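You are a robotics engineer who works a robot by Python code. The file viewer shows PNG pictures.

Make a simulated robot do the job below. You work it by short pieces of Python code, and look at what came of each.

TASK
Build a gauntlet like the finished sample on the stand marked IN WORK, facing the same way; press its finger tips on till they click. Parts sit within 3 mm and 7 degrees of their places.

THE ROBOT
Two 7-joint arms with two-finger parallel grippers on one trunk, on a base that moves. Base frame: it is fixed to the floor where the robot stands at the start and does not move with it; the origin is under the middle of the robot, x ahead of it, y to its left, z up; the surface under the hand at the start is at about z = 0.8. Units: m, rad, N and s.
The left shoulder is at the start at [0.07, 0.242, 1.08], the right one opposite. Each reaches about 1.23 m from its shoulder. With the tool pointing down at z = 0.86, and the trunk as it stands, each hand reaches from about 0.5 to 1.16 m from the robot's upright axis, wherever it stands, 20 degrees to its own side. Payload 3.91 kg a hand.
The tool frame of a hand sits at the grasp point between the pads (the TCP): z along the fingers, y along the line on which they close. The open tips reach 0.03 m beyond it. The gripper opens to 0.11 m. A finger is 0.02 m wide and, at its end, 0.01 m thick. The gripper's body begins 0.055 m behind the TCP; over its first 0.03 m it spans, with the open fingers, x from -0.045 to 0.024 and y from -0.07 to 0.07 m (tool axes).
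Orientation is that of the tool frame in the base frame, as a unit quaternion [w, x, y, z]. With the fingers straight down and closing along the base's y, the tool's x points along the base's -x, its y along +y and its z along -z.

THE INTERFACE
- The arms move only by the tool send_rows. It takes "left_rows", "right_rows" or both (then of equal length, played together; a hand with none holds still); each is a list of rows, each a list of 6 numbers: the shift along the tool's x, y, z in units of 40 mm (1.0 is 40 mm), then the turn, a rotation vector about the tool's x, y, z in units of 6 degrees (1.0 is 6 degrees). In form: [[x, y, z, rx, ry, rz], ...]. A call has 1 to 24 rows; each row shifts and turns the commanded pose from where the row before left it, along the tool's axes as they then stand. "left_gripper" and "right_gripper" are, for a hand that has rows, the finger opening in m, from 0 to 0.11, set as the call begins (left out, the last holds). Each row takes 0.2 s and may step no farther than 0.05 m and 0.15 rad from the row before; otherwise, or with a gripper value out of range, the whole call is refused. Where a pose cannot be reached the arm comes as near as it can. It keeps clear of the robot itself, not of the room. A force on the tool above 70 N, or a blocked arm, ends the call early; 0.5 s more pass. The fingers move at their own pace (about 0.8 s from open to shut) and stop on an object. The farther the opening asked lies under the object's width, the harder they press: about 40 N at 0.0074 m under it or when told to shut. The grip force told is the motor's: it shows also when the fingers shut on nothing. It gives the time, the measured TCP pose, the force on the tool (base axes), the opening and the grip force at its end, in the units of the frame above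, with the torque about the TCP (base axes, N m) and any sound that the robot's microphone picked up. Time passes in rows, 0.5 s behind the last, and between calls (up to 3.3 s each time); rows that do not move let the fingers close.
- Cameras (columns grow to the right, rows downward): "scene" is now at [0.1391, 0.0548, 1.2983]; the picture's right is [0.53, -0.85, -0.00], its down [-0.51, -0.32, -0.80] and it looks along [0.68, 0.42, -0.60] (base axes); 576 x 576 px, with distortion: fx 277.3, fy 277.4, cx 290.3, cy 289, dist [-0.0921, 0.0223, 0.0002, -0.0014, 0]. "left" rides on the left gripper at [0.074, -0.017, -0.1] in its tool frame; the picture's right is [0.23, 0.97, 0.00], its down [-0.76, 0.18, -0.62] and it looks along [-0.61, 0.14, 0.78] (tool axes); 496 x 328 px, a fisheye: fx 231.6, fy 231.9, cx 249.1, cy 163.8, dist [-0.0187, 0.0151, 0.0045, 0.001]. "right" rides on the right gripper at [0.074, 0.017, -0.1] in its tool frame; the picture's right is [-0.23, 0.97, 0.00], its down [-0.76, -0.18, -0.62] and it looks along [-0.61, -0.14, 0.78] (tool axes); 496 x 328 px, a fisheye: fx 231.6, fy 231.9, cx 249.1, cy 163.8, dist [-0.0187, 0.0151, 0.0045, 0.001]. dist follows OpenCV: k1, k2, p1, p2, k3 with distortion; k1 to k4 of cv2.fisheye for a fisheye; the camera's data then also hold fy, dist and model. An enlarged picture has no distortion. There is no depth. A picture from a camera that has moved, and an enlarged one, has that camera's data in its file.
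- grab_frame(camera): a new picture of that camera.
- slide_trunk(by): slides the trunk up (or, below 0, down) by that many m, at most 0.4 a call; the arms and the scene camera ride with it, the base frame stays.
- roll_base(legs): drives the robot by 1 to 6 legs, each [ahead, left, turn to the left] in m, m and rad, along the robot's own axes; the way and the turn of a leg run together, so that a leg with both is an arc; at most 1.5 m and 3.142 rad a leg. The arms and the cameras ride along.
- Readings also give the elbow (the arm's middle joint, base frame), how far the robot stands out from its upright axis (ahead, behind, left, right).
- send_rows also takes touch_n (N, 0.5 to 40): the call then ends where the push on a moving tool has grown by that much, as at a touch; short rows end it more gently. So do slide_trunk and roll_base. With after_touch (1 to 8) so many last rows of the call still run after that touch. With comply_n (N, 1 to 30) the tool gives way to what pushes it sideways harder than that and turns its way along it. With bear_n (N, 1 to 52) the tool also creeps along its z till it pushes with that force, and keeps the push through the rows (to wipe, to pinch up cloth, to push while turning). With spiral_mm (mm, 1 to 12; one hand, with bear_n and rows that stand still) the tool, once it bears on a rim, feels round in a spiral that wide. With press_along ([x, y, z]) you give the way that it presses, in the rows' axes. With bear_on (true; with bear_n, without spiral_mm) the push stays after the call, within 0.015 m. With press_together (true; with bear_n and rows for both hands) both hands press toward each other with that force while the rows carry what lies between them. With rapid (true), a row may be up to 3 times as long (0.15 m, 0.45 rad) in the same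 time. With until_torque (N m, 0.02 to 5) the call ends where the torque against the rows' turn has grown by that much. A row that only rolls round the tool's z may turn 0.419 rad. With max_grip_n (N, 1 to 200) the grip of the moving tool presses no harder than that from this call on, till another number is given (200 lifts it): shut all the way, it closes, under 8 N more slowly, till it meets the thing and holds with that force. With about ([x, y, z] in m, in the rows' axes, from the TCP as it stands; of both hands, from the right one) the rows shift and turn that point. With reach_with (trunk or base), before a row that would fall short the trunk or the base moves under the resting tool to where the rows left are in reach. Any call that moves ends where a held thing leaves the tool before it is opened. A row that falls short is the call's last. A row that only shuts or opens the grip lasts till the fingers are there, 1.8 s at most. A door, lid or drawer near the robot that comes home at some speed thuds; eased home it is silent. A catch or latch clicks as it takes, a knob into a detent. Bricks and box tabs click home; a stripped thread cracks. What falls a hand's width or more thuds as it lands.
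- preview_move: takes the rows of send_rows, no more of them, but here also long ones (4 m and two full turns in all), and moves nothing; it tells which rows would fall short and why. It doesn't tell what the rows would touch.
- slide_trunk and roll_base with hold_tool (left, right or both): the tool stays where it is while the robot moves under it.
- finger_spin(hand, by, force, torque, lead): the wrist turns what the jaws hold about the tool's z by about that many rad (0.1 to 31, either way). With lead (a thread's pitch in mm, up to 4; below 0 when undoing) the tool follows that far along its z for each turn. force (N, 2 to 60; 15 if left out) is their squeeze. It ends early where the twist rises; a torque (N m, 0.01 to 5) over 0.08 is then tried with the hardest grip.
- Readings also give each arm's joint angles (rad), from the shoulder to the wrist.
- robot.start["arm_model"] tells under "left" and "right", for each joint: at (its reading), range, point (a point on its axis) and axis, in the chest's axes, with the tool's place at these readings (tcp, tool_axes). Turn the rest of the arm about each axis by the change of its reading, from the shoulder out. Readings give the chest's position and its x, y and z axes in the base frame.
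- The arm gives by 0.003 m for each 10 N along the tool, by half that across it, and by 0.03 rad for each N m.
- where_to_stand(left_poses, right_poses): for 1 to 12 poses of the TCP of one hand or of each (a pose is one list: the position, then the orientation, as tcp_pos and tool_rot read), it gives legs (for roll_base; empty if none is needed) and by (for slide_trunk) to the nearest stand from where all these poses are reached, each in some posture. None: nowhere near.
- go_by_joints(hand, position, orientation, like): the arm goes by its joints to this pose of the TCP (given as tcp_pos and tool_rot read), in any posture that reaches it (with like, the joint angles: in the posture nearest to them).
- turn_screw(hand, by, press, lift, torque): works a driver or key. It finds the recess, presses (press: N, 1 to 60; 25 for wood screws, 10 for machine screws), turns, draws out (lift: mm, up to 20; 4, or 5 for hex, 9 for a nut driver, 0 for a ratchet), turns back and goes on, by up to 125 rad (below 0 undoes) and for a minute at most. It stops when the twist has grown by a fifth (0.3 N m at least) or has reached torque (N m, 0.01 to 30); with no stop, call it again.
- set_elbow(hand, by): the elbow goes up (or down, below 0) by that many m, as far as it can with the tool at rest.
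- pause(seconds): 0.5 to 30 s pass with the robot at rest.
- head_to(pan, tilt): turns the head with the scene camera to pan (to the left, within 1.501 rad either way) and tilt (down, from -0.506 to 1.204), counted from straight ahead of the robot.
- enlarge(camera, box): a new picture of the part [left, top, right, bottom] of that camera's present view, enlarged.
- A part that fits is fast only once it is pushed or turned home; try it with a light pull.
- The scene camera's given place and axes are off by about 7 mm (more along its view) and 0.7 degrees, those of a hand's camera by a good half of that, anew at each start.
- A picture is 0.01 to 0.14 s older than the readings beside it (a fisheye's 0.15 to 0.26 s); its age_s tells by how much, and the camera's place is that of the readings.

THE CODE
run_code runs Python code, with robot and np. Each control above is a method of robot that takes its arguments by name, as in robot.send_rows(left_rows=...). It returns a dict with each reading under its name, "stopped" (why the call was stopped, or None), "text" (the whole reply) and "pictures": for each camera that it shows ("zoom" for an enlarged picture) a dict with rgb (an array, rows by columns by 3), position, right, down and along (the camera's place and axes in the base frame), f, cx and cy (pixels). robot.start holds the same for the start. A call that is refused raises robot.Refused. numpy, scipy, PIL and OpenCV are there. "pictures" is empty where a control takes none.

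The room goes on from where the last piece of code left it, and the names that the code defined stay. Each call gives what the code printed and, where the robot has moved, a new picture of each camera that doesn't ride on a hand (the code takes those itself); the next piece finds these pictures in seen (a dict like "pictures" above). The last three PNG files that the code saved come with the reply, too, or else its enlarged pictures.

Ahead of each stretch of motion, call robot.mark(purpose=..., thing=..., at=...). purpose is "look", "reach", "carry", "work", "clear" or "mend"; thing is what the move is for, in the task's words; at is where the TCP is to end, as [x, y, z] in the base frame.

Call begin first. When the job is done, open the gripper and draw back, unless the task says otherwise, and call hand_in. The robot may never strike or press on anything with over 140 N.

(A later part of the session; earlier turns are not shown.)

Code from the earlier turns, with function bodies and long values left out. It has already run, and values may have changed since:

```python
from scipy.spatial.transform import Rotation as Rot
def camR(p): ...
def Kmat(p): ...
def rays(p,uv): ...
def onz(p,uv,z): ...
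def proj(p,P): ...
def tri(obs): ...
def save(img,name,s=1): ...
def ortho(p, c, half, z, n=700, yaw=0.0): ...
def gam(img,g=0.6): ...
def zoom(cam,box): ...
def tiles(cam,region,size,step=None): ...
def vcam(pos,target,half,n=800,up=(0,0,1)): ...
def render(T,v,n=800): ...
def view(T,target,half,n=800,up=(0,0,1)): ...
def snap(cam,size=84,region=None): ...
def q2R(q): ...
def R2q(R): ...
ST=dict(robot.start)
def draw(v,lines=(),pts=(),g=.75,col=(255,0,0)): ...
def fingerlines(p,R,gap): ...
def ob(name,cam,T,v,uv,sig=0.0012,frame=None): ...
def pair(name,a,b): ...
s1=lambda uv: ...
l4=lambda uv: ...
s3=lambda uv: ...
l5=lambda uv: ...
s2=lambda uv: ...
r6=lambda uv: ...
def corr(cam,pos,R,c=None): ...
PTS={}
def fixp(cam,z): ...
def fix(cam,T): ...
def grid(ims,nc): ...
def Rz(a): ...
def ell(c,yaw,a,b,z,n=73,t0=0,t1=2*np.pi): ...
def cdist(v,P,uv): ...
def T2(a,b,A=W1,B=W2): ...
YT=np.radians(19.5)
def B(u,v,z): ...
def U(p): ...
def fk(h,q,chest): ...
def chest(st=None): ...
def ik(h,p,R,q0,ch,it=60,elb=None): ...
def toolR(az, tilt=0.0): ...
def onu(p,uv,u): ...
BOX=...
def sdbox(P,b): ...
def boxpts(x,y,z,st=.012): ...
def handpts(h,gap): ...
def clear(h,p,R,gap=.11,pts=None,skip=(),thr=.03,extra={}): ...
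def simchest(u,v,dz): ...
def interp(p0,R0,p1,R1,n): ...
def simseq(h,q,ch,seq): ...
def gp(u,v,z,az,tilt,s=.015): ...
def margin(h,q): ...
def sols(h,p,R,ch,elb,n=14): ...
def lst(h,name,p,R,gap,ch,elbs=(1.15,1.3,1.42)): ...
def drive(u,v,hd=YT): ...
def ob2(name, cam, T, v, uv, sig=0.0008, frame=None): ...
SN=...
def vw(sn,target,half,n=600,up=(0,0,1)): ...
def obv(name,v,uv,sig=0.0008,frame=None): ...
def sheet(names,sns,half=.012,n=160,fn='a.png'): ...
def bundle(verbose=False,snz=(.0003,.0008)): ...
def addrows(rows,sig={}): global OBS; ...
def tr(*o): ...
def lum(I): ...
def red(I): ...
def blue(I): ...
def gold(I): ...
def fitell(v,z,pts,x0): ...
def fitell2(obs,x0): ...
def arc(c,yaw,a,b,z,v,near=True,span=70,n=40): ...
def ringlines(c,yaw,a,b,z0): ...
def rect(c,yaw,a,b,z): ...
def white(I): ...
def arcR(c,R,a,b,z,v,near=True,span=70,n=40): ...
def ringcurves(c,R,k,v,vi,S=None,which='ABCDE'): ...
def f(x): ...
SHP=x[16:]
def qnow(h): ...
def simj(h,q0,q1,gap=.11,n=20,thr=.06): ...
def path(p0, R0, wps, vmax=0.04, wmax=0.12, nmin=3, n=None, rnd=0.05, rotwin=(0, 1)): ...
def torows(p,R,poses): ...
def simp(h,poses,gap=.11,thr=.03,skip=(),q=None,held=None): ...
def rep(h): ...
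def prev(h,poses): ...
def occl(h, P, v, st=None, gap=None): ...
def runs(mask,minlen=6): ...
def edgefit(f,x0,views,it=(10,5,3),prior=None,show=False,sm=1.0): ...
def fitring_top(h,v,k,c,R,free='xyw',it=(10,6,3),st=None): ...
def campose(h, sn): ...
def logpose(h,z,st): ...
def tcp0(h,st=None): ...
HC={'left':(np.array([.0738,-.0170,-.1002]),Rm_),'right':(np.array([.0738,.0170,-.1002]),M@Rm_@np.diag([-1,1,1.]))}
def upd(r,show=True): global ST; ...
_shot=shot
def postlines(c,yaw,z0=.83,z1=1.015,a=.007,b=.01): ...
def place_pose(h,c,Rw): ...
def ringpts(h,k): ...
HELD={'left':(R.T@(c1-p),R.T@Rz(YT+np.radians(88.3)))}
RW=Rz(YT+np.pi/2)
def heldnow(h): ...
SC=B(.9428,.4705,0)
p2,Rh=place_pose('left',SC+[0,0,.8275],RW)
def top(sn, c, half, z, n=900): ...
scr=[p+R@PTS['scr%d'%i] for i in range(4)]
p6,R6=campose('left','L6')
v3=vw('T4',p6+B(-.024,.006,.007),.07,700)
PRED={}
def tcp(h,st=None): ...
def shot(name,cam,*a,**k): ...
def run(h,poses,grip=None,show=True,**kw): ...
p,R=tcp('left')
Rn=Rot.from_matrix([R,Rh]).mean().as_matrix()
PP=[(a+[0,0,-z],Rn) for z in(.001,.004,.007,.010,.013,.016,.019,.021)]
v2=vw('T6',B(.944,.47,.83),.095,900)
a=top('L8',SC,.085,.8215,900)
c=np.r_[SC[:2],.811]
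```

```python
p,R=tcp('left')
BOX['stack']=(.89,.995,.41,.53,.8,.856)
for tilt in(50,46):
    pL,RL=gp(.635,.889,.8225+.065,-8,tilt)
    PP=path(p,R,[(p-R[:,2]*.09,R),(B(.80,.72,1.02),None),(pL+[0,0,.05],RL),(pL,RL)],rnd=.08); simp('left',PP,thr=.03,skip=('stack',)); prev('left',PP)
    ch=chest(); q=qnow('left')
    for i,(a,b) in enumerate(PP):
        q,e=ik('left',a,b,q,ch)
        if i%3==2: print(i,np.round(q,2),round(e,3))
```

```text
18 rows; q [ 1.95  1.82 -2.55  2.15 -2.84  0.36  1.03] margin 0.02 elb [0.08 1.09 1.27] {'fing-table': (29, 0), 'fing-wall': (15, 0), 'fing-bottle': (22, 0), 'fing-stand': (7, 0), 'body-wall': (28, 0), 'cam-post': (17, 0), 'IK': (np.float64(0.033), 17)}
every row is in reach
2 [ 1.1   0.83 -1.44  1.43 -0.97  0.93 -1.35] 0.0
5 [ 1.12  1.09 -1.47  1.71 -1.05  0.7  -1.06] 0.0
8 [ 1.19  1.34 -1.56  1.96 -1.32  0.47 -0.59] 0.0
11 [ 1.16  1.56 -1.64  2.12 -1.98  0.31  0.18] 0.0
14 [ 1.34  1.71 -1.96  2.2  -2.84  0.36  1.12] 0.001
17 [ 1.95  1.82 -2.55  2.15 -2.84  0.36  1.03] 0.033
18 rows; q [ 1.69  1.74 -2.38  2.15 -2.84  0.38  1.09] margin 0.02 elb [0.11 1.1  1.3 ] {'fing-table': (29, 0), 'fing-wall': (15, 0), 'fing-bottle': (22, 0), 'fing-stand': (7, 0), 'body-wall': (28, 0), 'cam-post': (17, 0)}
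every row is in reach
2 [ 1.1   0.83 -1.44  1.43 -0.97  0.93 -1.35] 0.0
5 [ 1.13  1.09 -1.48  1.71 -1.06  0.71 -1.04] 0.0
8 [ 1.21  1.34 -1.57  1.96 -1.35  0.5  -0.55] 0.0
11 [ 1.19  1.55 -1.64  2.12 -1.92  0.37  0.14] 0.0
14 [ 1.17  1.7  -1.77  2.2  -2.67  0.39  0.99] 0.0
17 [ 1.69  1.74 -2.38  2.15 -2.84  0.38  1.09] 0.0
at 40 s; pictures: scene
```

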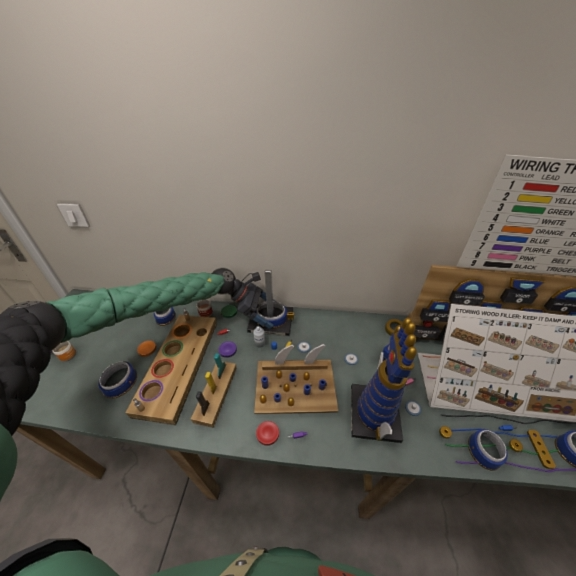

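```python
_hp=handpts
def handpts(h,gap):
    o=_hp(h,gap); s=-1 if h=='left' else 1
    Rc=HC[h][1]; o['cam']=(boxpts((-.016,.016),(-.016,.016),(-.016,.016),.008)@Rc.T+[.0755,s*.0145,-.1115],0); return o
print(clear('left',*tcp('left'),.102))
for tilt in(45,43):
    pL,RL=gp(.635,.889,.8225+.065,-8,tilt,.016); pg,_=gp(.635,.889,.8225,-8,tilt,.016)
    PP=path(p,R,[(p-R[:,2]*.09,R),(B(.80,.72,1.02),None),(pL+[0,0,.05],RL),(pL,RL)],rnd=.08)+[(pL+(pg-pL)*t,RL) for t in(.3,.6,1)]; simp('left',PP,thr=.02,skip=('stack',)); prev('left',PP)
    print('put',clear('left',*gp(.942,.4705,.869,-90,tilt,.016),.104,skip=('stack',)))
```

```text
{'fing-table': 20, 'fing-wall': 19, 'fing-bottle': 26, 'fing-stand': -2, 'fing-stack': -2, 'body-wall': 28, 'body-post': 27, 'body-stand': 28, 'body-stack': 13, 'cam-post': 15}
21 rows; q [ 1.84  1.64 -2.55  2.07 -2.84  0.35  1.45] margin 0.02 elb [0.17 1.1  1.3 ] {'fing-wall': (15, 0), 'fing-stand': (7, 0), 'IK': (np.float64(0.104), 20), 'fing-table': (6, 20)}
every row is in reach
put {'fing-wall': 18, 'fing-bottle': 25, 'body-wall': 28, 'body-post': 23, 'cam-post': 6}
21 rows; q [ 1.79  1.63 -2.55  2.07 -2.84  0.37  1.37] margin 0.02 elb [0.17 1.1  1.3 ] {'fing-wall': (15, 0), 'fing-stand': (7, 0), 'IK': (np.float64(0.069), 20), 'fing-table': (5, 20)}
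every row is in reach
put {'fing-wall': 18, 'fing-bottle': 25, 'fing-stand': 30, 'body-wall': 28, 'body-post': 20, 'cam-post': 1}
at 40 s; pictures: scene
```

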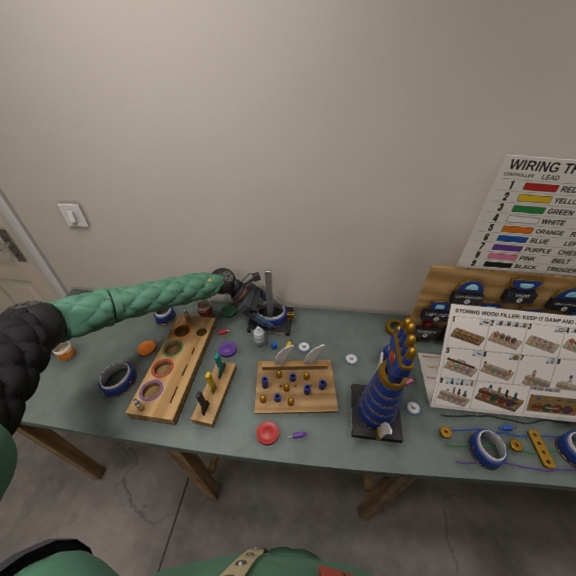

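```python
def simp(h,poses,gap=.11,thr=.03,skip=(),q=None,held=None,dz=0):
    ch=chest(); ch=(ch[0]+[0,0,dz],ch[1]); q=qnow(h) if q is None else q; worst={}; mm=9; m6=9
    for i,(p,R) in enumerate(poses):
        q,e=ik(h,p,R,q,ch); pts=fk(h,q,ch)[2]; mm=min(mm,margin(h,q)); m6=min(m6,abs(q[5])); c=clear(h,p,R,gap,pts,skip,thr)
        if held is not None:
            for n_,b in BOX.items():
                d=sdbox(U(p+held@R.T),b).min()
                if d<thr and n_ not in skip: c['held-'+n_]=round(d*1000)
        for k,d in c.items():
            if k not in worst or d<worst[k][0]: worst[k]=(d,i)
        if e>2e-3: worst['IK']=(round(e,3),i)
    print(len(poses),'rows; q',np.round(q,2),'margin',round(mm,2),'q6min',round(m6,2),'elb',np.round(U(pts[3]),2),worst); return q
tilt=48
pL,RL=gp(.635,.889,.8225+.065,-8,tilt,.016); pg,_=gp(.635,.889,.8225,-8,tilt,.016)
for dz in(-.1,-.15):
    PP=path(p,R,[(p-R[:,2]*.09,R),(B(.80,.72,1.02),None),(pL+[0,0,.05],RL),(pL,RL)],rnd=.08)+[(pL+(pg-pL)*t,RL) for t in(.3,.6,1)]; q=simp('left',PP,thr=.03,skip=('stack','table','stand'),dz=dz)
    a,Ra=gp(.942,.4705,1.09,-90,tilt,.016); b,_=gp(.942,.4705,.869,-90,tilt,.016)
    q=simp('left',path(pg,RL,[(pg+[0,0,.2],RL),(a,Ra),(b,Ra)]),skip=('stack','table'),dz=dz,q=q)
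```

```text
21 rows; q [ 1.49  1.76 -2.13  2.19 -2.84  0.37  1.11] margin 0.02 q6min 0.37 elb [0.1  1.09 1.22] {'fing-wall': (15, 0), 'fing-bottle': (22, 0), 'body-wall': (28, 0), 'cam-post': (25, 0), 'fing-block': (22, 20)}
25 rows; q [ 1.15  0.8  -1.37  1.53 -1.1   0.97 -1.14] margin 0.08 q6min 0.38 elb [0.55 0.92 1.08] {'fing-block': (23, 0), 'fing-wall': (15, 19), 'body-wall': (28, 19), 'body-post': (26, 21), 'fing-bottle': (22, 23), 'cam-post': (13, 23)}
21 rows; q [ 1.42  1.82 -1.97  2.24 -2.61  0.41  0.91] margin 0.19 q6min 0.41 elb [0.08 1.09 1.19] {'fing-wall': (15, 0), 'fing-bottle': (22, 0), 'body-wall': (28, 0), 'cam-post': (25, 0), 'fing-block': (22, 20)}
25 rows; q [ 1.19  0.81 -1.34  1.57 -1.11  1.01 -1.08] margin 0.16 q6min 0.42 elb [0.55 0.93 1.05] {'fing-block': (23, 0), 'fing-wall': (15, 19), 'body-wall': (28, 19), 'body-post': (26, 21), 'fing-bottle': (22, 23), 'cam-post': (13, 23)}
at 40 s; pictures: none, as the robot has not moved
```

```python
p,R=tcp('left')
robot.mark(purpose='clear',thing='base forearm ring with fin sockets',at=list(p-R[:,2]*.09))
run('left',[(p,R)],grip=.11)
p,R=tcp('left'); tilt=47
pL,RL=gp(.635,.889,.8225+.065,-8,tilt,.017)
robot.mark(purpose='reach',thing='second forearm ring',at=list(pL))
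PP=path(p,R,[(p-R[:,2]*.10,R),(B(.80,.72,1.02),None),(pL+[0,0,.05],RL),(pL,RL)],rnd=.05)
run('left',PP)
shot('T7','scene',[B(.944,.47,.84)],half=.08); shot('L9','left',region=[150,10,360,220])
v2=vw('T7',B(.944,.47,.83),.095,800); c=np.r_[SC[:2],.811]
v=vw('L9',B(.635,.889,.83),.08,800,B(1,0,0)); c1,R1_,L=fitring_top('left',v,1,B(.635,.889,.7982),Rz(YT-np.radians(8)),it=(16,8,3)); print(U(c1))
save(np.hstack([draw(v2,[k[0] for k in ringcurves(c,RW,0,v2,0)],g=.6),draw(v,L)]),'a.png')
```

```text
t 40.6 stopped: None | []
left U [0.942  0.4824 0.8477] F [-0.5 -0.1  0.1] T [-0.03  0.06 -0.03] gap 0.1101 0.0 q [ 1.07  0.74 -1.47  1.4  -1.01  0.86 -1.34] elb [0.55 0.91 1.13]
   err mm [-0.2  0.8 -0.2] mrad [-4.2  1.1 -0.3] dev [[-0.1, 1.3, -0.0], [-0.3, 0.3, -0.3], [0.2, -0.8, 0.2]]
t 44.8 stopped: None | []
left U [0.6219 0.8911 0.8989] F [ 0.8 -0.2  0. ] T [-0.   -0.01 -0.01] gap 0.1101 0.1 q [ 1.76  1.77 -2.42  2.17 -2.86  0.39  1.08] elb [0.1  1.1  1.29]
   err mm [-0.8  0.4 -0.2] mrad [ 3.2 -2.3 -2.5] dev [[-1.0, 1.4, 0.3], [0.2, -1.1, -0.5], [0.8, -0.4, 0.2]]
n 395 med 0.24 shift [ 0.42  0.62 -0.04] rot deg [-0.   -0.02  0.34] size [ 0.    0.45 -0.09  0.07]
[0.6354 0.8896 0.7982]
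at 45 s; pictures: scene, a.png
```

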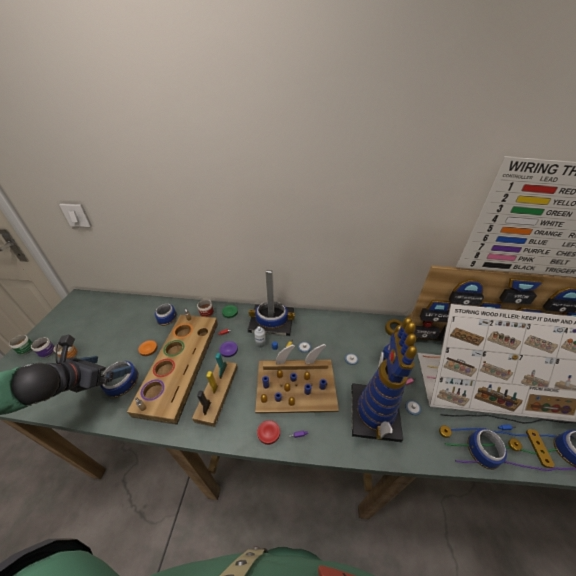

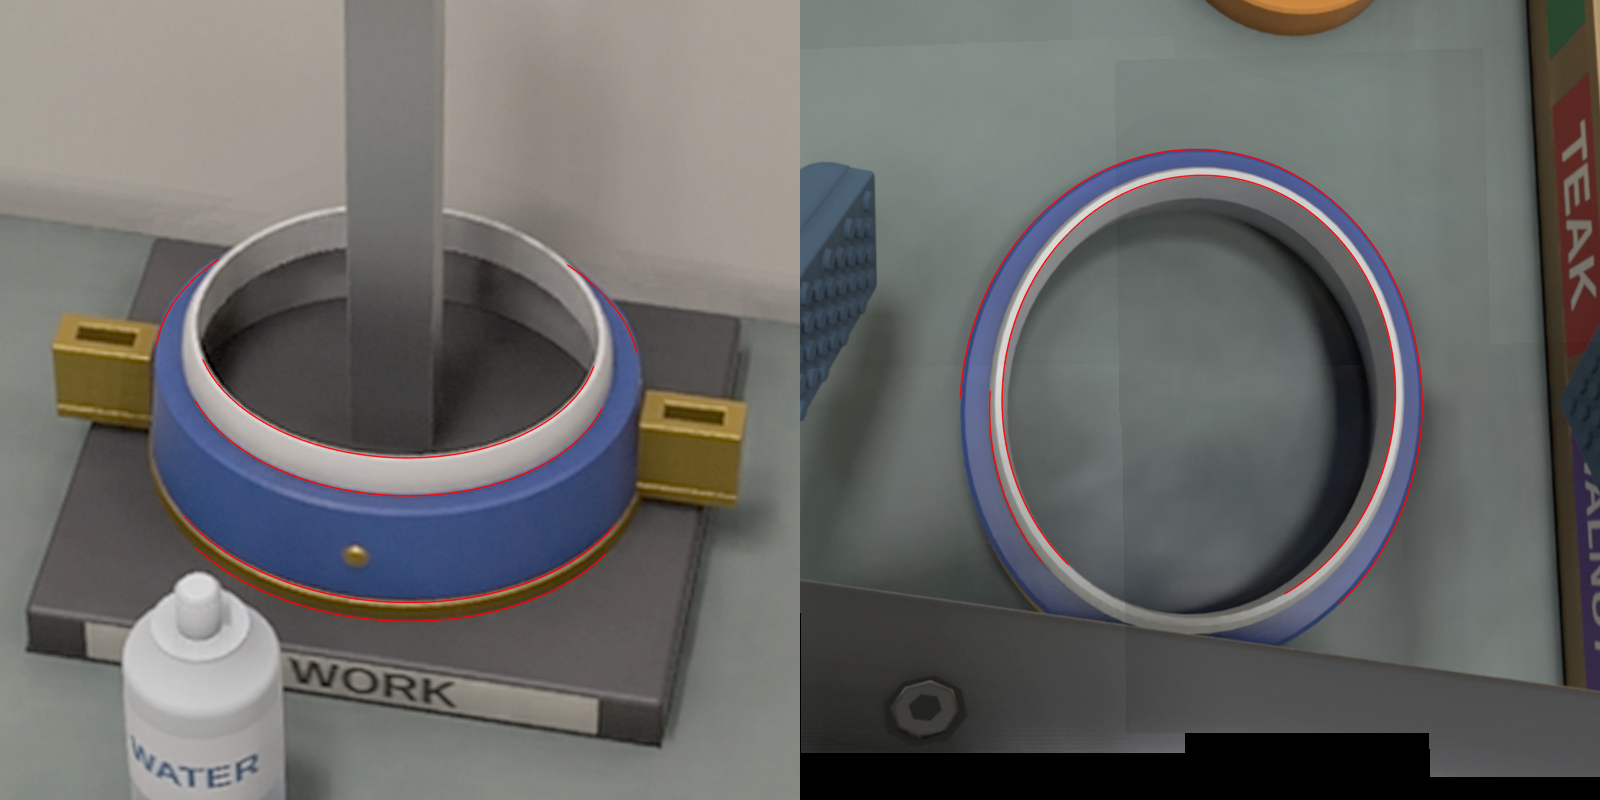

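```python
pg,Rg=gp(*U(c1)[:2],.8225,-7.7,tilt,.017)
PP=path(*tcp('left'),[(pg,Rg)],vmax=.015); prev('left',PP)
r=run('left',PP,touch_n=6)
shot('L10','left',region=[150,20,360,230])
v=vw('L10',c1+[0,0,.04],.08,800,B(1,0,0)); c2,R2_,L=fitring_top('left',v,1,c1,R1_,it=(16,8,3)); p,R=tcp('left'); print(U(c2),'in tool',R.T@(c2+[0,0,.0243]-p))
if not r['stopped'] and np.linalg.norm(p-pg)<.004:
    d=(R.T@(c2-p))[1]; run('left',[(p+R[:,1]*d,R)]*5,grip=0.0)
    shot('L10','left',region=[150,20,360,230])
    v=vw('L10',c1+[0,0,.04],.08,800,B(1,0,0)); c2,R2_,L=fitring_top('left',v,1,c1,R1_,it=(16,8,3)); p,R=tcp('left'); print(U(c2),'in tool',R.T@(c2+[0,0,.0243]-p))
save(draw(v,L),'a.png')
```

```text
left hand would fall short: row 3, 4, 5, 6 (row 3: joint 3, 5 at its end (1 is at the shoulder); short by 0.008 m and 0.0 rad; another posture of the arm reaches the last pose; with reach_with the robot looks for a place from which the rows are in reach)
t 46.0 stopped: None | ['left hand out of reach, approached as far as the arm can: row 3 (row 3: joint 3, 5 at its end (1 is at the shoulder); short by 0.009 m and 0.017 rad)']
left U [0.6212 0.8934 0.8798] F [-1.  -0.3  0.4] T [ 0.01 -0.01 -0.01] gap 0.1101 0.2 q [ 1.88  1.77 -2.56  2.14 -2.87  0.38  1.07] elb [0.1  1.1  1.28]
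   err mm [-1.9  2.1 45.7] mrad [-2.3  7.7 -9.6] dev [[0.1, 0.6, 0.2], [-0.1, -0.6, -0.2]]
n 404 med 0.24 shift [-0.45  1.13 -0.04] rot deg [ 0.   -0.02 -0.2 ] size [-0.    0.41 -0.11  0.08]
[0.635  0.8907 0.7981] in tool [-0.0321  0.0005  0.0496]
at 46 s; pictures: scene, a.png
```

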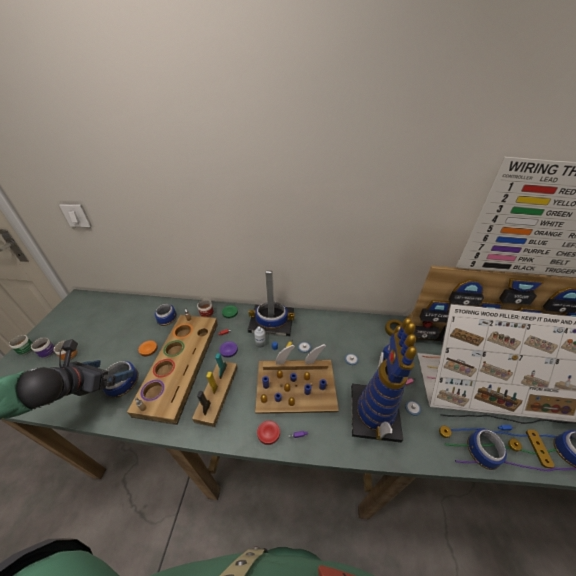

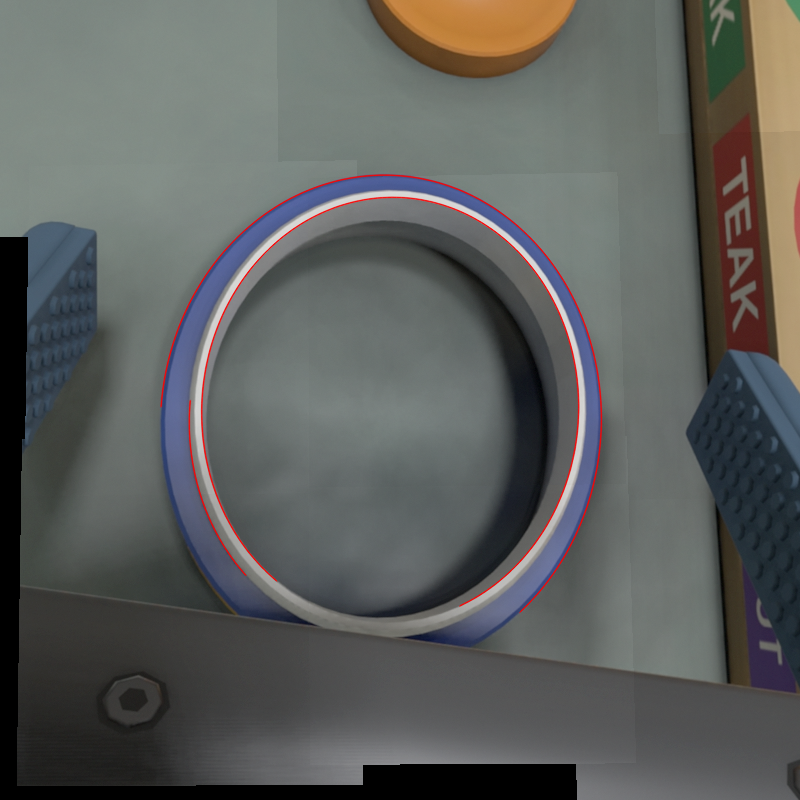

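```python
p,R=tcp('left'); dz=pg[2]-p[2]; print(dz)
upd(robot.slide_trunk(by=float(dz),hold_tool='right',touch_n=6)); PRED.clear(); rep('left'); rep('right')
shot('L10','left',region=[150,20,360,230])
v=vw('L10',c1+[0,0,.04],.08,800,B(1,0,0)); c2,R2_,L=fitring_top('left',v,1,c1,R1_,it=(16,8,3)); p,R=tcp('left'); print(U(c2),'in tool',R.T@(c2+[0,0,.0243]-p), U(p-pg))
if not ST['stopped'] and np.linalg.norm(p-pg)<.006:
    run('left',[(p,R)],grip=0.0)
    shot('L10','left',region=[150,20,360,230])
    v=vw('L10',c1+[0,0,.04],.08,800,B(1,0,0)); c2,R2_,L=fitring_top('left',v,1,c1,R1_,it=(16,8,3)); p,R=tcp('left'); print(U(c2),'in tool',R.T@(c2+[0,0,.0243]-p))
save(draw(v,L),'a.png')
```

```text
-0.045734133782096675
t 49.4 stopped: None | []
left U [0.622  0.8934 0.8351] F [ 0.5 -0.2 -0.3] T [-0.03 -0.02  0.02] gap 0.1101 0.0 q [ 1.89  1.77 -2.57  2.14 -2.86  0.38  1.05] elb [0.1  1.1  1.23]
right U [ 0.5571 -0.406   0.9131] F [-0.4  0.3  0.3] T [ 0.    0.01 -0.01] gap 0.1101 0.0 q [ 1.26  1.72 -1.8   1.61 -0.63  1.3  -2.05] elb [ 0.13 -0.46  1.29]
n 328 med 0.23 shift [-0.09  0.64 -0.06] rot deg [-0.01 -0.   -0.03] size [-0.15  0.35 -0.16  0.12]
[0.6353 0.8903 0.7981] in tool [0.0002 0.0011 0.0186] [-0.0011  0.0021  0.001 ]
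t 50.4 stopped: None | []
left U [0.6217 0.8933 0.8353] F [-0.3  1.2  2.5] T [-0.06  0.02  0.  ] gap 0.0937 22.7 q [ 1.89  1.77 -2.57  2.14 -2.85  0.39  1.05] elb [0.1  1.1  1.23]
   err mm [-0.3 -0.1  0.3] mrad [1.4 0.6 0.7] dev [[-1.0, 0.2, 0.9], [0.4, -0.4, -0.4], [0.3, 0.1, -0.3]]
n 309 med 0.23 shift [-0.08  1.25 -0.02] rot deg [ 0.   -0.    0.11] size [-0.08  0.42 -0.14  0.17]
[0.6353 0.8909 0.7981] in tool [0.0002 0.0004 0.0189]
at 50 s; pictures: scene, a.png
```

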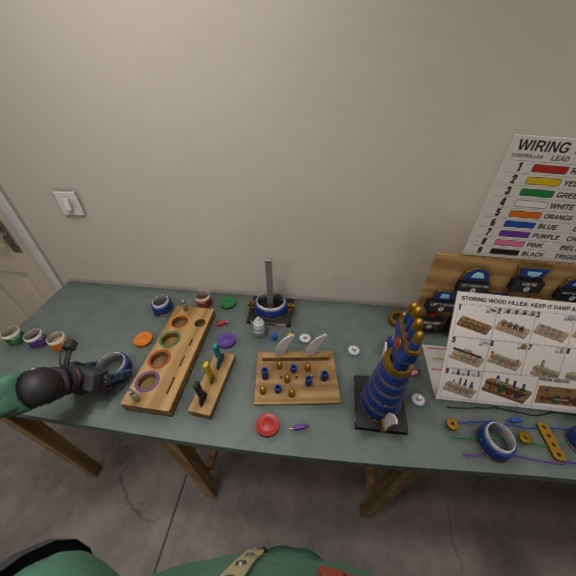

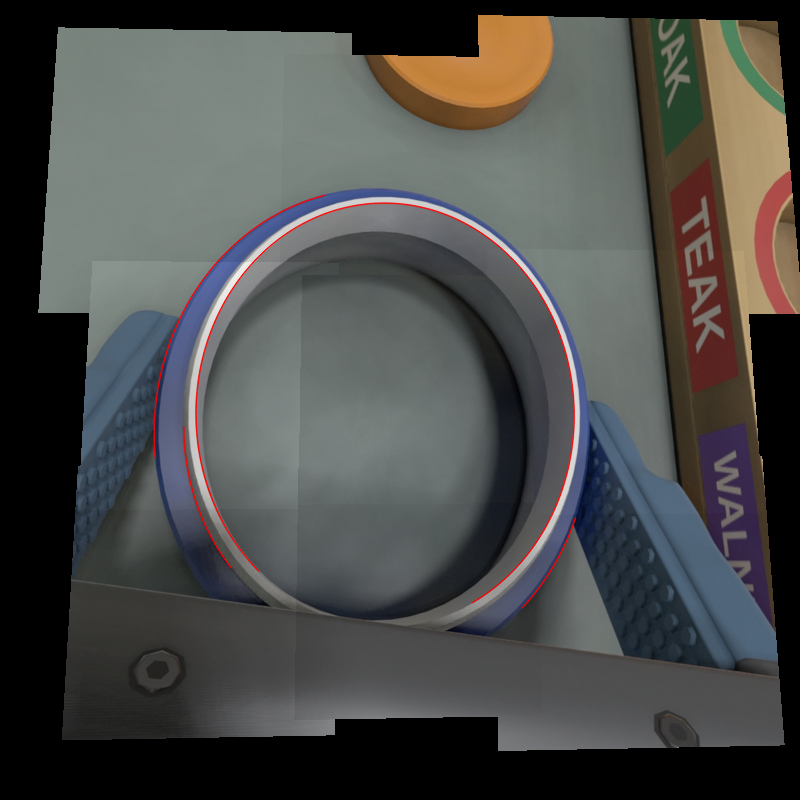

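```python
def ok(h,poses):
    p,R=tcp(h); rows=torows(p,R,poses); t=robot.preview_move(**{h+'_rows':rows[:24]})['text']
    if 'every row is in reach' not in t: print('PREVIEW:',t); return False
    return True
p,R=tcp('left'); HELD['left']=(R.T@(c2-p),R.T@R2_)
SCL=B(.9419,.4705,0)
ph,Rh=place_pose('left',SCL+[0,0,1.075],RW); p2,_=place_pose('left',SCL+[0,0,.865],RW)
PP=path(p,R,[(p+[0,0,.07],R),(B(.74,.76,1.06),None),(ph,Rh),(p2,Rh)],rnd=.05,vmax=.04); simp('left',PP,gap=.094,thr=.03,held=ringpts('left',1),skip=('table',))
print(ok('left',PP))
```

```text
24 rows; q [ 1.53  0.31 -2.03  1.39 -1.89  1.83  2.68] margin 0.02 q6min 0.38 elb [0.69 0.69 1.26] {'fing-wall': (24, 18), 'body-wall': (29, 18), 'held-post': (25, 19), 'body-post': (28, 21), 'cam-post': (13, 23), 'held-stack': (9, 23), 'fing-stack': (18, 23)}
True
at 50 s; pictures: scene
```

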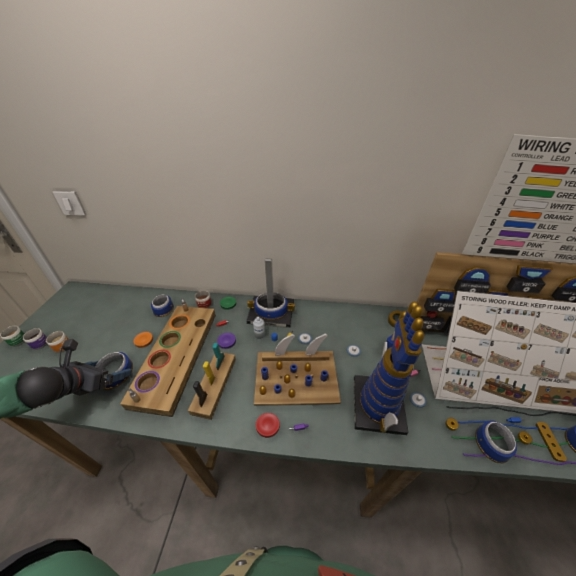

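```python
RW2=Rz(YT-np.pi/2)
ph,Rh=place_pose('left',SCL+[0,0,1.075],RW2); p2,_=place_pose('left',SCL+[0,0,.865],RW2)
PP=path(p,R,[(p+[0,0,.07],R),(B(.74,.76,1.06),None),(ph,Rh),(p2,Rh)],rnd=.05,vmax=.04); q=simp('left',PP,gap=.094,thr=.03,held=ringpts('left',1),skip=('table',))
if ok('left',PP) and abs(q[6])<2:
    robot.mark(purpose='carry',thing='second forearm ring',at=list(p2-[0,0,.02]))
    run('left',PP)
    shot('L11','left',region=[150,20,360,230]); shot('T8','scene',[B(.944,.48,.87)],half=.08)
    c,Rr_=heldnow('left'); v=vw('L11',c+[0,0,.04],.08,800,B(1,0,0)); c1,R1_,L=fitring_top('left',v,1,c,Rr_,free='xy',it=(16,8,3)); print(U(c1))
    a=top('L11',SC,.07,.8545,900); v2=vw('T8',B(.944,.47,.87),.095,900)
    save(np.hstack([draw(a,[ell(SCL,YT+np.pi/2,SHP[0]-SHP[9],SHP[1]-.9*SHP[9],.8545)]+postlines(SCL,YT,.8215,.9,.006),g=.6),draw(v2,[k[0] for k in ringcurves(c1,R1_,1,v2,0)],g=.6)]),'a.png')
```

```text
23 rows; q [ 1.34  0.77 -1.71  1.48 -0.89  0.84 -1.28] margin 0.05 q6min 0.38 elb [0.57 0.91 1.19] {'fing-wall': (22, 17), 'body-wall': (26, 17), 'held-post': (25, 18), 'body-post': (27, 20), 'cam-post': (12, 22), 'held-stack': (9, 22), 'fing-stack': (18, 22)}
t 55.6 stopped: None | []
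left U [0.9432 0.4849 0.9018] F [ 1.  -0.9  0.4] T [-0.03  0.01 -0.03] gap 0.0939 21.3 q [ 1.34  0.79 -1.7   1.52 -0.92  0.83 -1.25] elb [0.57 0.93 1.19]
   err mm [ 0.7  0.6 -0.4] mrad [-0.5 -3.8  0.4] dev [[0.4, 1.4, -0.0], [0.3, -0.8, -0.4], [-0.7, -0.6, 0.4]]
n 271 med 0.25 shift [ 0.04  0.06 -0.02] rot deg [-0.   -0.   -0.04] size [-0.18  0.4  -0.16  0.25]
[0.9428 0.4711 0.8646]
at 56 s; pictures: scene, a.png
```

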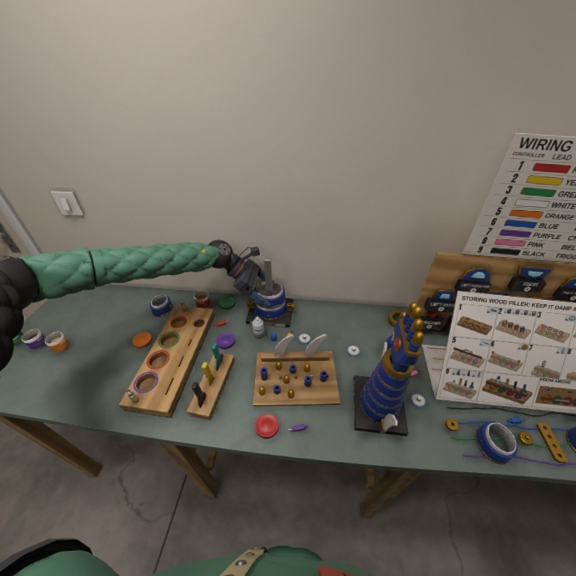

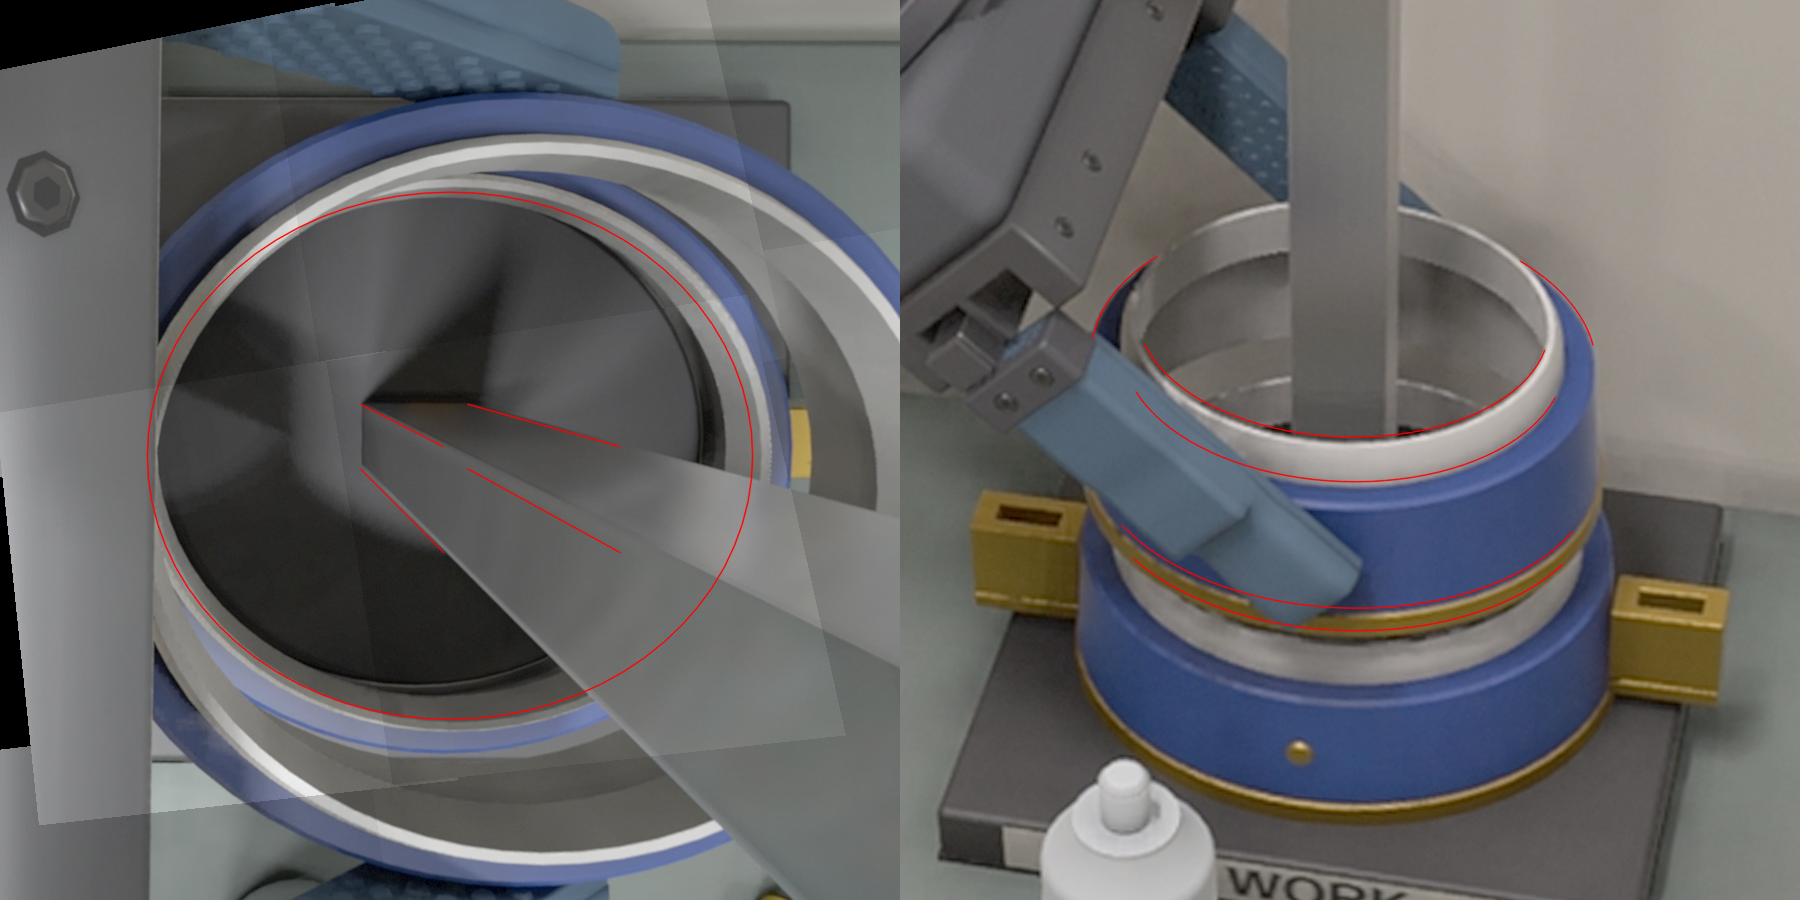

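```python
def descend(h,dxy,depth,step=.003,touch=6,Rn=None,**kw):
    p,R=tcp(h); a=p+B(dxy[0],dxy[1],0); Rn=R if Rn is None else Rn
    n=int(np.ceil(depth/step)); return run(h,[(a+[0,0,-z],Rn) for z in np.r_[.0007,np.linspace(0,depth,n+1)[1:]]],touch_n=touch,**kw)
r=descend('left',(-.0011,-.0008),.024); print(U(heldnow('left')[0]))
shot('T9','scene',[B(.944,.48,.87)],half=.08); v2=vw('T9',B(.944,.47,.86),.095,800)
save(draw(v2,[k[0] for k in ringcurves(SC+[0,0,.844],RW,1,v2,0)],g=.6),'a.png')
```

```text
t 58.1 stopped: stopped in row 9 (left hand): the force on the tool changed by as much as was asked; the commanded pose now lies on the row's line, as far along as the tool got | ["stopped in row 9 (left hand): the force on the tool changed by as much as was asked; the commanded pose now lies on the row's line, as far along as the tool got"]
left U [0.941  0.4833 0.8834] F [1.7 0.6 2.1] T [ 0.02  0.05 -0.04] gap 0.0939 22.1 q [ 1.32  0.78 -1.71  1.51 -0.92  0.81 -1.27] elb [0.57 0.92 1.18]
   err mm [-1.1 -0.8  5.6] mrad [ 0.2 -0.9 -0.2] dev [[-0.4, 0.1, 0.4], [0.4, -0.1, -0.4]]
[0.9406 0.4695 0.8462]
at 58 s; pictures: scene, a.png
```

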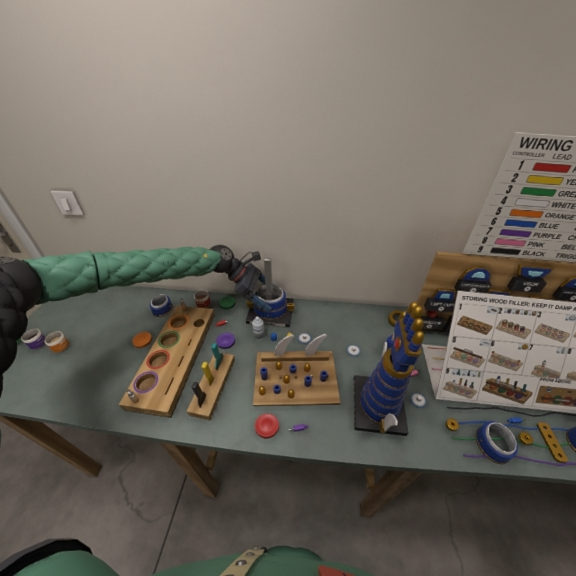

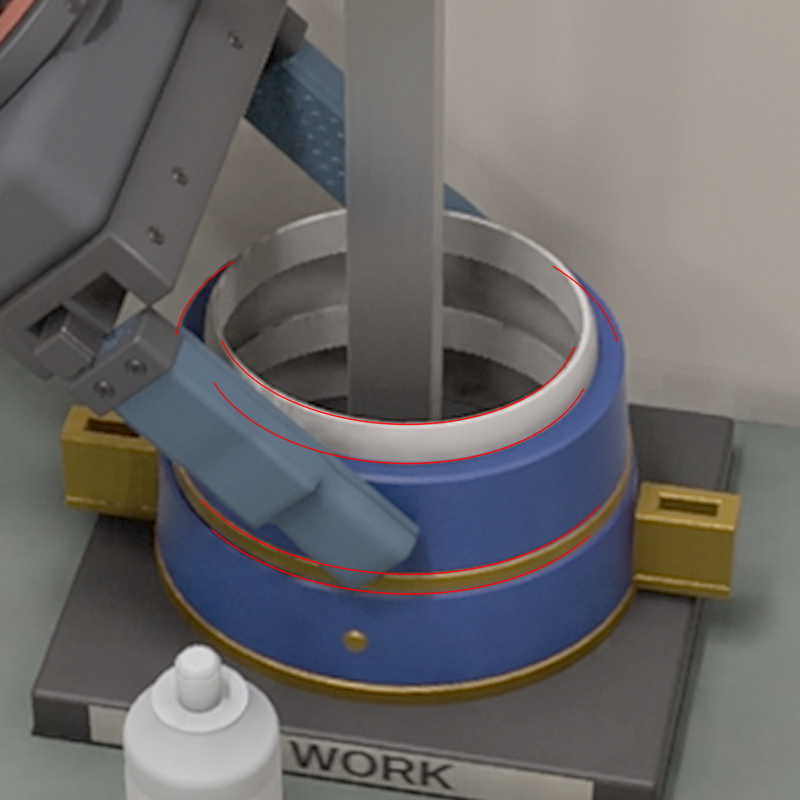

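```python
BOX['stack']=(.89,.995,.41,.53,.8,.889)
p,R=tcp('left')
pL,RL=gp(.9108,.8634,.822+.065,4,22,.015)
PP=path(p,R,[(p-R[:,2]*.10,R),(B(.88,.76,1.02),None),(pL+[0,0,.04],RL),(pL,RL)],rnd=.05); q=simp('left',PP,skip=('stack',))
pg,_=gp(.9108,.8634,.822,4,22,.015); simp('left',path(pL,RL,[(pg,RL)]),gap=.082,q=q)
if ok('left',PP):
    robot.mark(purpose='clear',thing='second forearm ring',at=list(p-R[:,2]*.1))
    run('left',[(p,R)],grip=.11,show=False)
    robot.mark(purpose='reach',thing='fifth forearm ring',at=list(pL))
    run('left',PP)
shot('R2','right',region=[130,0,360,220]); shot('L12','left',region=[150,10,360,220])
v=vw('R2',B(.5568,-.3927,.83),.11,800,B(1,0,0)); c1,R1_,L=fitring_top('right',v,2,B(.5568,-.3927,.7982),Rz(YT+np.radians(88)),it=(16,8,3)); print(U(c1))
v4=vw('L12',B(.9108,.8634,.83),.08,800,B(1,0,0)); c4,R4_,L4_=fitring_top('left',v4,4,B(.9108,.8634,.7982),Rz(YT+np.radians(4)),it=(16,8,3)); print(U(c4))
save(np.hstack([draw(v,L),draw(v4,L4_)]),'a.png')
```

```text
20 rows; q [ 1.67  1.15 -2.12  1.67 -1.85  0.81  0.73] margin 0.45 q6min 0.7 elb [0.42 1.04 1.3 ] {'fing-wall': (15, 0), 'fing-bottle': (21, 0), 'body-wall': (28, 0), 'cam-post': (20, 0), 'fing-bolt': (28, 19)}
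4 rows; q [ 1.59  1.11 -2.14  1.61 -1.89  0.71  0.77] margin 0.43 q6min 0.71 elb [0.44 1.03 1.28] {'fing-block': (7, 3), 'fing-table': (4, 3)}
t 63.1 stopped: None | []
left U [0.9066 0.8636 0.9019] F [-0.3  1.   0.2] T [-0.04  0.    0.  ] gap 0.1096 0.1 q [ 1.67  1.16 -2.1   1.69 -1.86  0.82  0.75] elb [0.42 1.05 1.3 ]
   err mm [1.4 0.5 1. ] mrad [-2.7 -1.3  1.8] dev [[0.1, 1.0, 0.2], [1.4, -0.4, 0.9], [-1.4, -0.5, -1.0]]
n 390 med 0.24 shift [ 0.09  1.18 -0.03] rot deg [0.01 0.   0.45] size [ 0.    0.46 -0.11 -0.01]
[ 0.5569 -0.3915  0.7982]
n 471 med 0.18 shift [0.39 1.21 0.02] rot deg [ 0.01  0.01 -2.81] size [ 0.61  1.47 -0.08  0.25]
[0.9112 0.8646 0.7982]
at 63 s; pictures: scene, a.png
```

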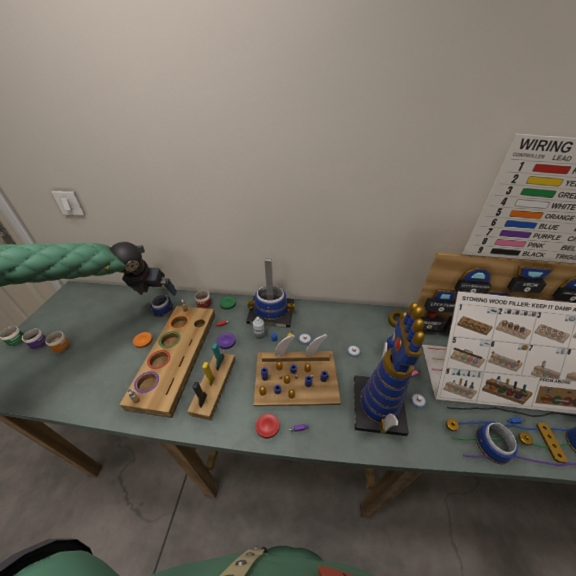

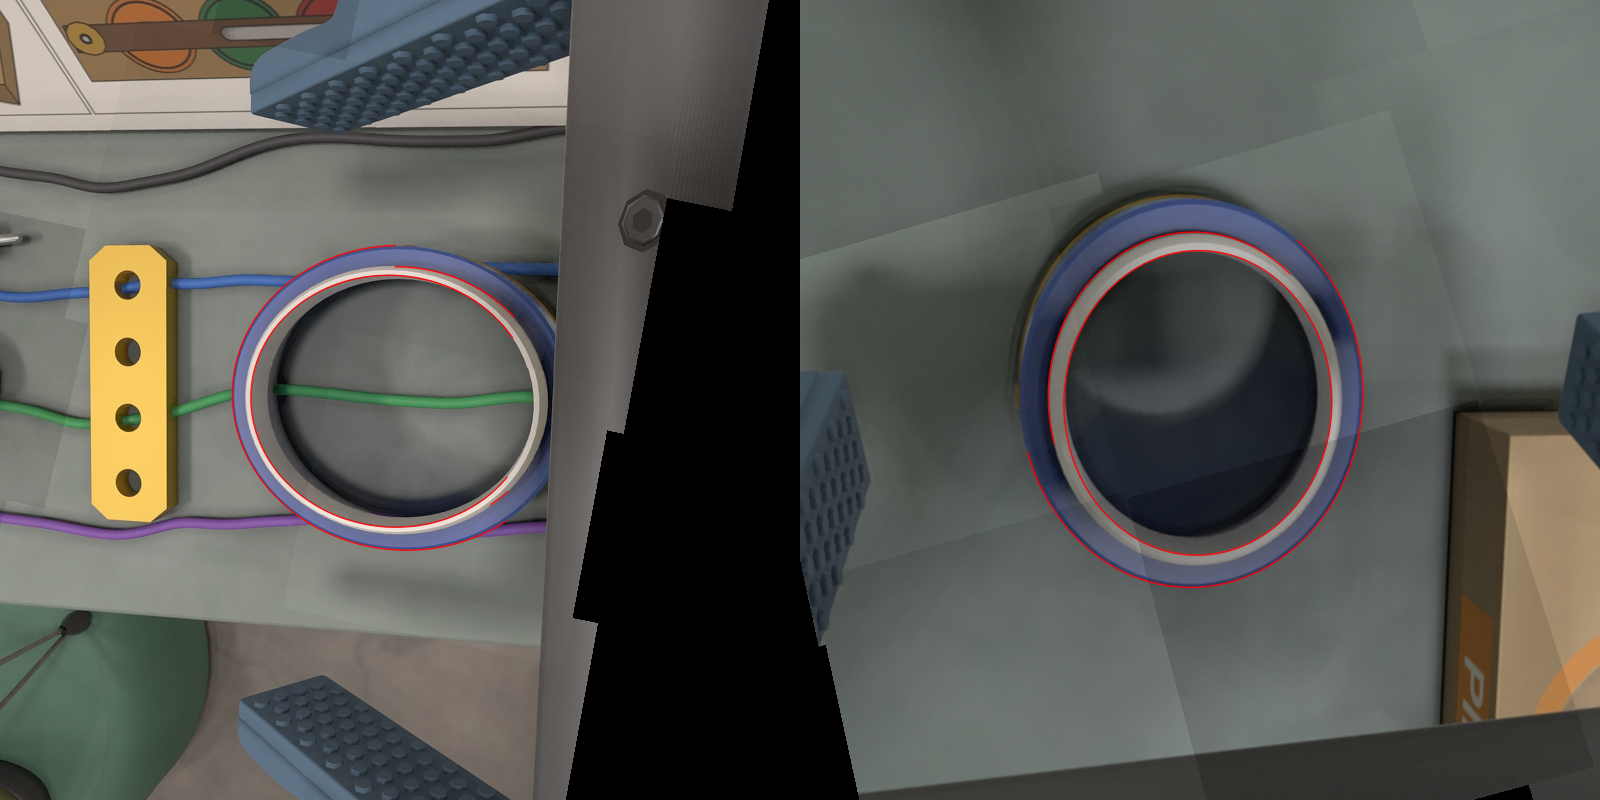

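```python
c2r,R2r=c1,R1_
pg,Rg=gp(*U(c2r)[:2],.8225,88.45,49,.017)
PP=path(*tcp('right'),[(pg,Rg)],vmax=.02); q=simp('right',PP,gap=.102); print(ok('right',PP))
HELD['right']=(Rg.T@(c2r-pg),Rg.T@R2r)
ph,Rh=place_pose('right',SC+[0,0,1.085],RW); p2,_=place_pose('right',SC+[0,0,.898],RW)
for dz in(0,.05,.1):
    P2=path(pg,Rg,[(pg+B(0,0,.08),Rg),(B(.56,-.30,1.2),None),(B(.72,-.02,1.27),None),(B(.90,.3,1.2),None),(ph,Rh),(p2,Rh)],rnd=.08,vmax=.045); simp('right',P2,gap=.086,thr=.06,q=q,held=ringpts('right',2),skip=('table','stack','stand'),dz=dz)
```

```text
6 rows; q [ 1.2   1.64 -1.89  1.54 -0.58  1.2  -2.16] margin 0.68 q6min 1.2 elb [ 0.17 -0.47  1.27] {'fing-card0': (17, 3), 'fing-table': (6, 5), 'body-card0': (28, 5)}
True
34 rows; q [ 1.25  0.39 -1.53  1.42 -1.27  0.76 -0.81] margin 0.45 q6min 0.76 elb [ 0.66 -0.1   1.13] {'fing-card0': (25, 0), 'fing-card1': (55, 0), 'body-card0': (30, 0), 'body-card1': (57, 0), 'held-card0': (40, 0), 'fing-wall': (26, 30), 'body-wall': (27, 30), 'neck-wall': (46, 30), 'wrist-wall': (37, 30), 'fore-wall': (44, 30), 'held-wall': (41, 29), 'cam-wall': (49, 30), 'fore-sampleH': (17, 33), 'upper-card2': (-24, 33), 'held-post': (22, 30), 'fing-post': (34, 30), 'fore-card2': (-43, 33), 'body-post': (29, 32), 'fore-board': (48, 31), 'fing-bottle': (46, 33), 'cam-post': (33, 33), 'neck-post': (60, 32), 'held-bottle': (52, 33)}
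34 rows; q [ 1.22  0.37 -1.56  1.37 -1.24  0.72 -0.88] margin 0.43 q6min 0.72 elb [ 0.66 -0.09  1.16] {'fing-card0': (25, 0), 'fing-card1': (55, 0), 'body-card0': (30, 0), 'body-card1': (57, 0), 'held-card0': (40, 0), 'fing-wall': (26, 30), 'body-wall': (27, 30), 'neck-wall': (46, 30), 'wrist-wall': (37, 30), 'fore-wall': (44, 30), 'held-wall': (41, 29), 'cam-wall': (49, 30), 'held-post': (22, 30), 'fing-post': (34, 30), 'fore-sampleH': (12, 33), 'body-post': (29, 32), 'fore-card2': (-16, 33), 'upper-card2': (3, 33), 'fore-board': (54, 32), 'fing-bottle': (46, 33), 'cam-post': (33, 33), 'neck-post': (60, 32), 'held-bottle': (52, 33)}
34 rows; q [ 1.18  0.35 -1.6   1.31 -1.2   0.68 -0.96] margin 0.43 q6min 0.68 elb [ 0.66 -0.07  1.19] {'fing-card0': (25, 0), 'fing-card1': (55, 0), 'body-card0': (30, 0), 'body-card1': (57, 0), 'held-card0': (40, 0), 'fing-wall': (26, 30), 'body-wall': (27, 30), 'neck-wall': (46, 30), 'wrist-wall': (37, 30), 'fore-wall': (44, 30), 'held-wall': (41, 29), 'cam-wall': (49, 30), 'held-post': (22, 30), 'fing-post': (34, 30), 'fore-sampleH': (7, 33), 'body-post': (29, 32), 'fore-card2': (11, 33), 'upper-card2': (33, 33), 'fing-bottle': (46, 33), 'cam-post': (33, 33), 'neck-post': (60, 32), 'held-bottle': (52, 33)}
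at 63 s; pictures: scene
```

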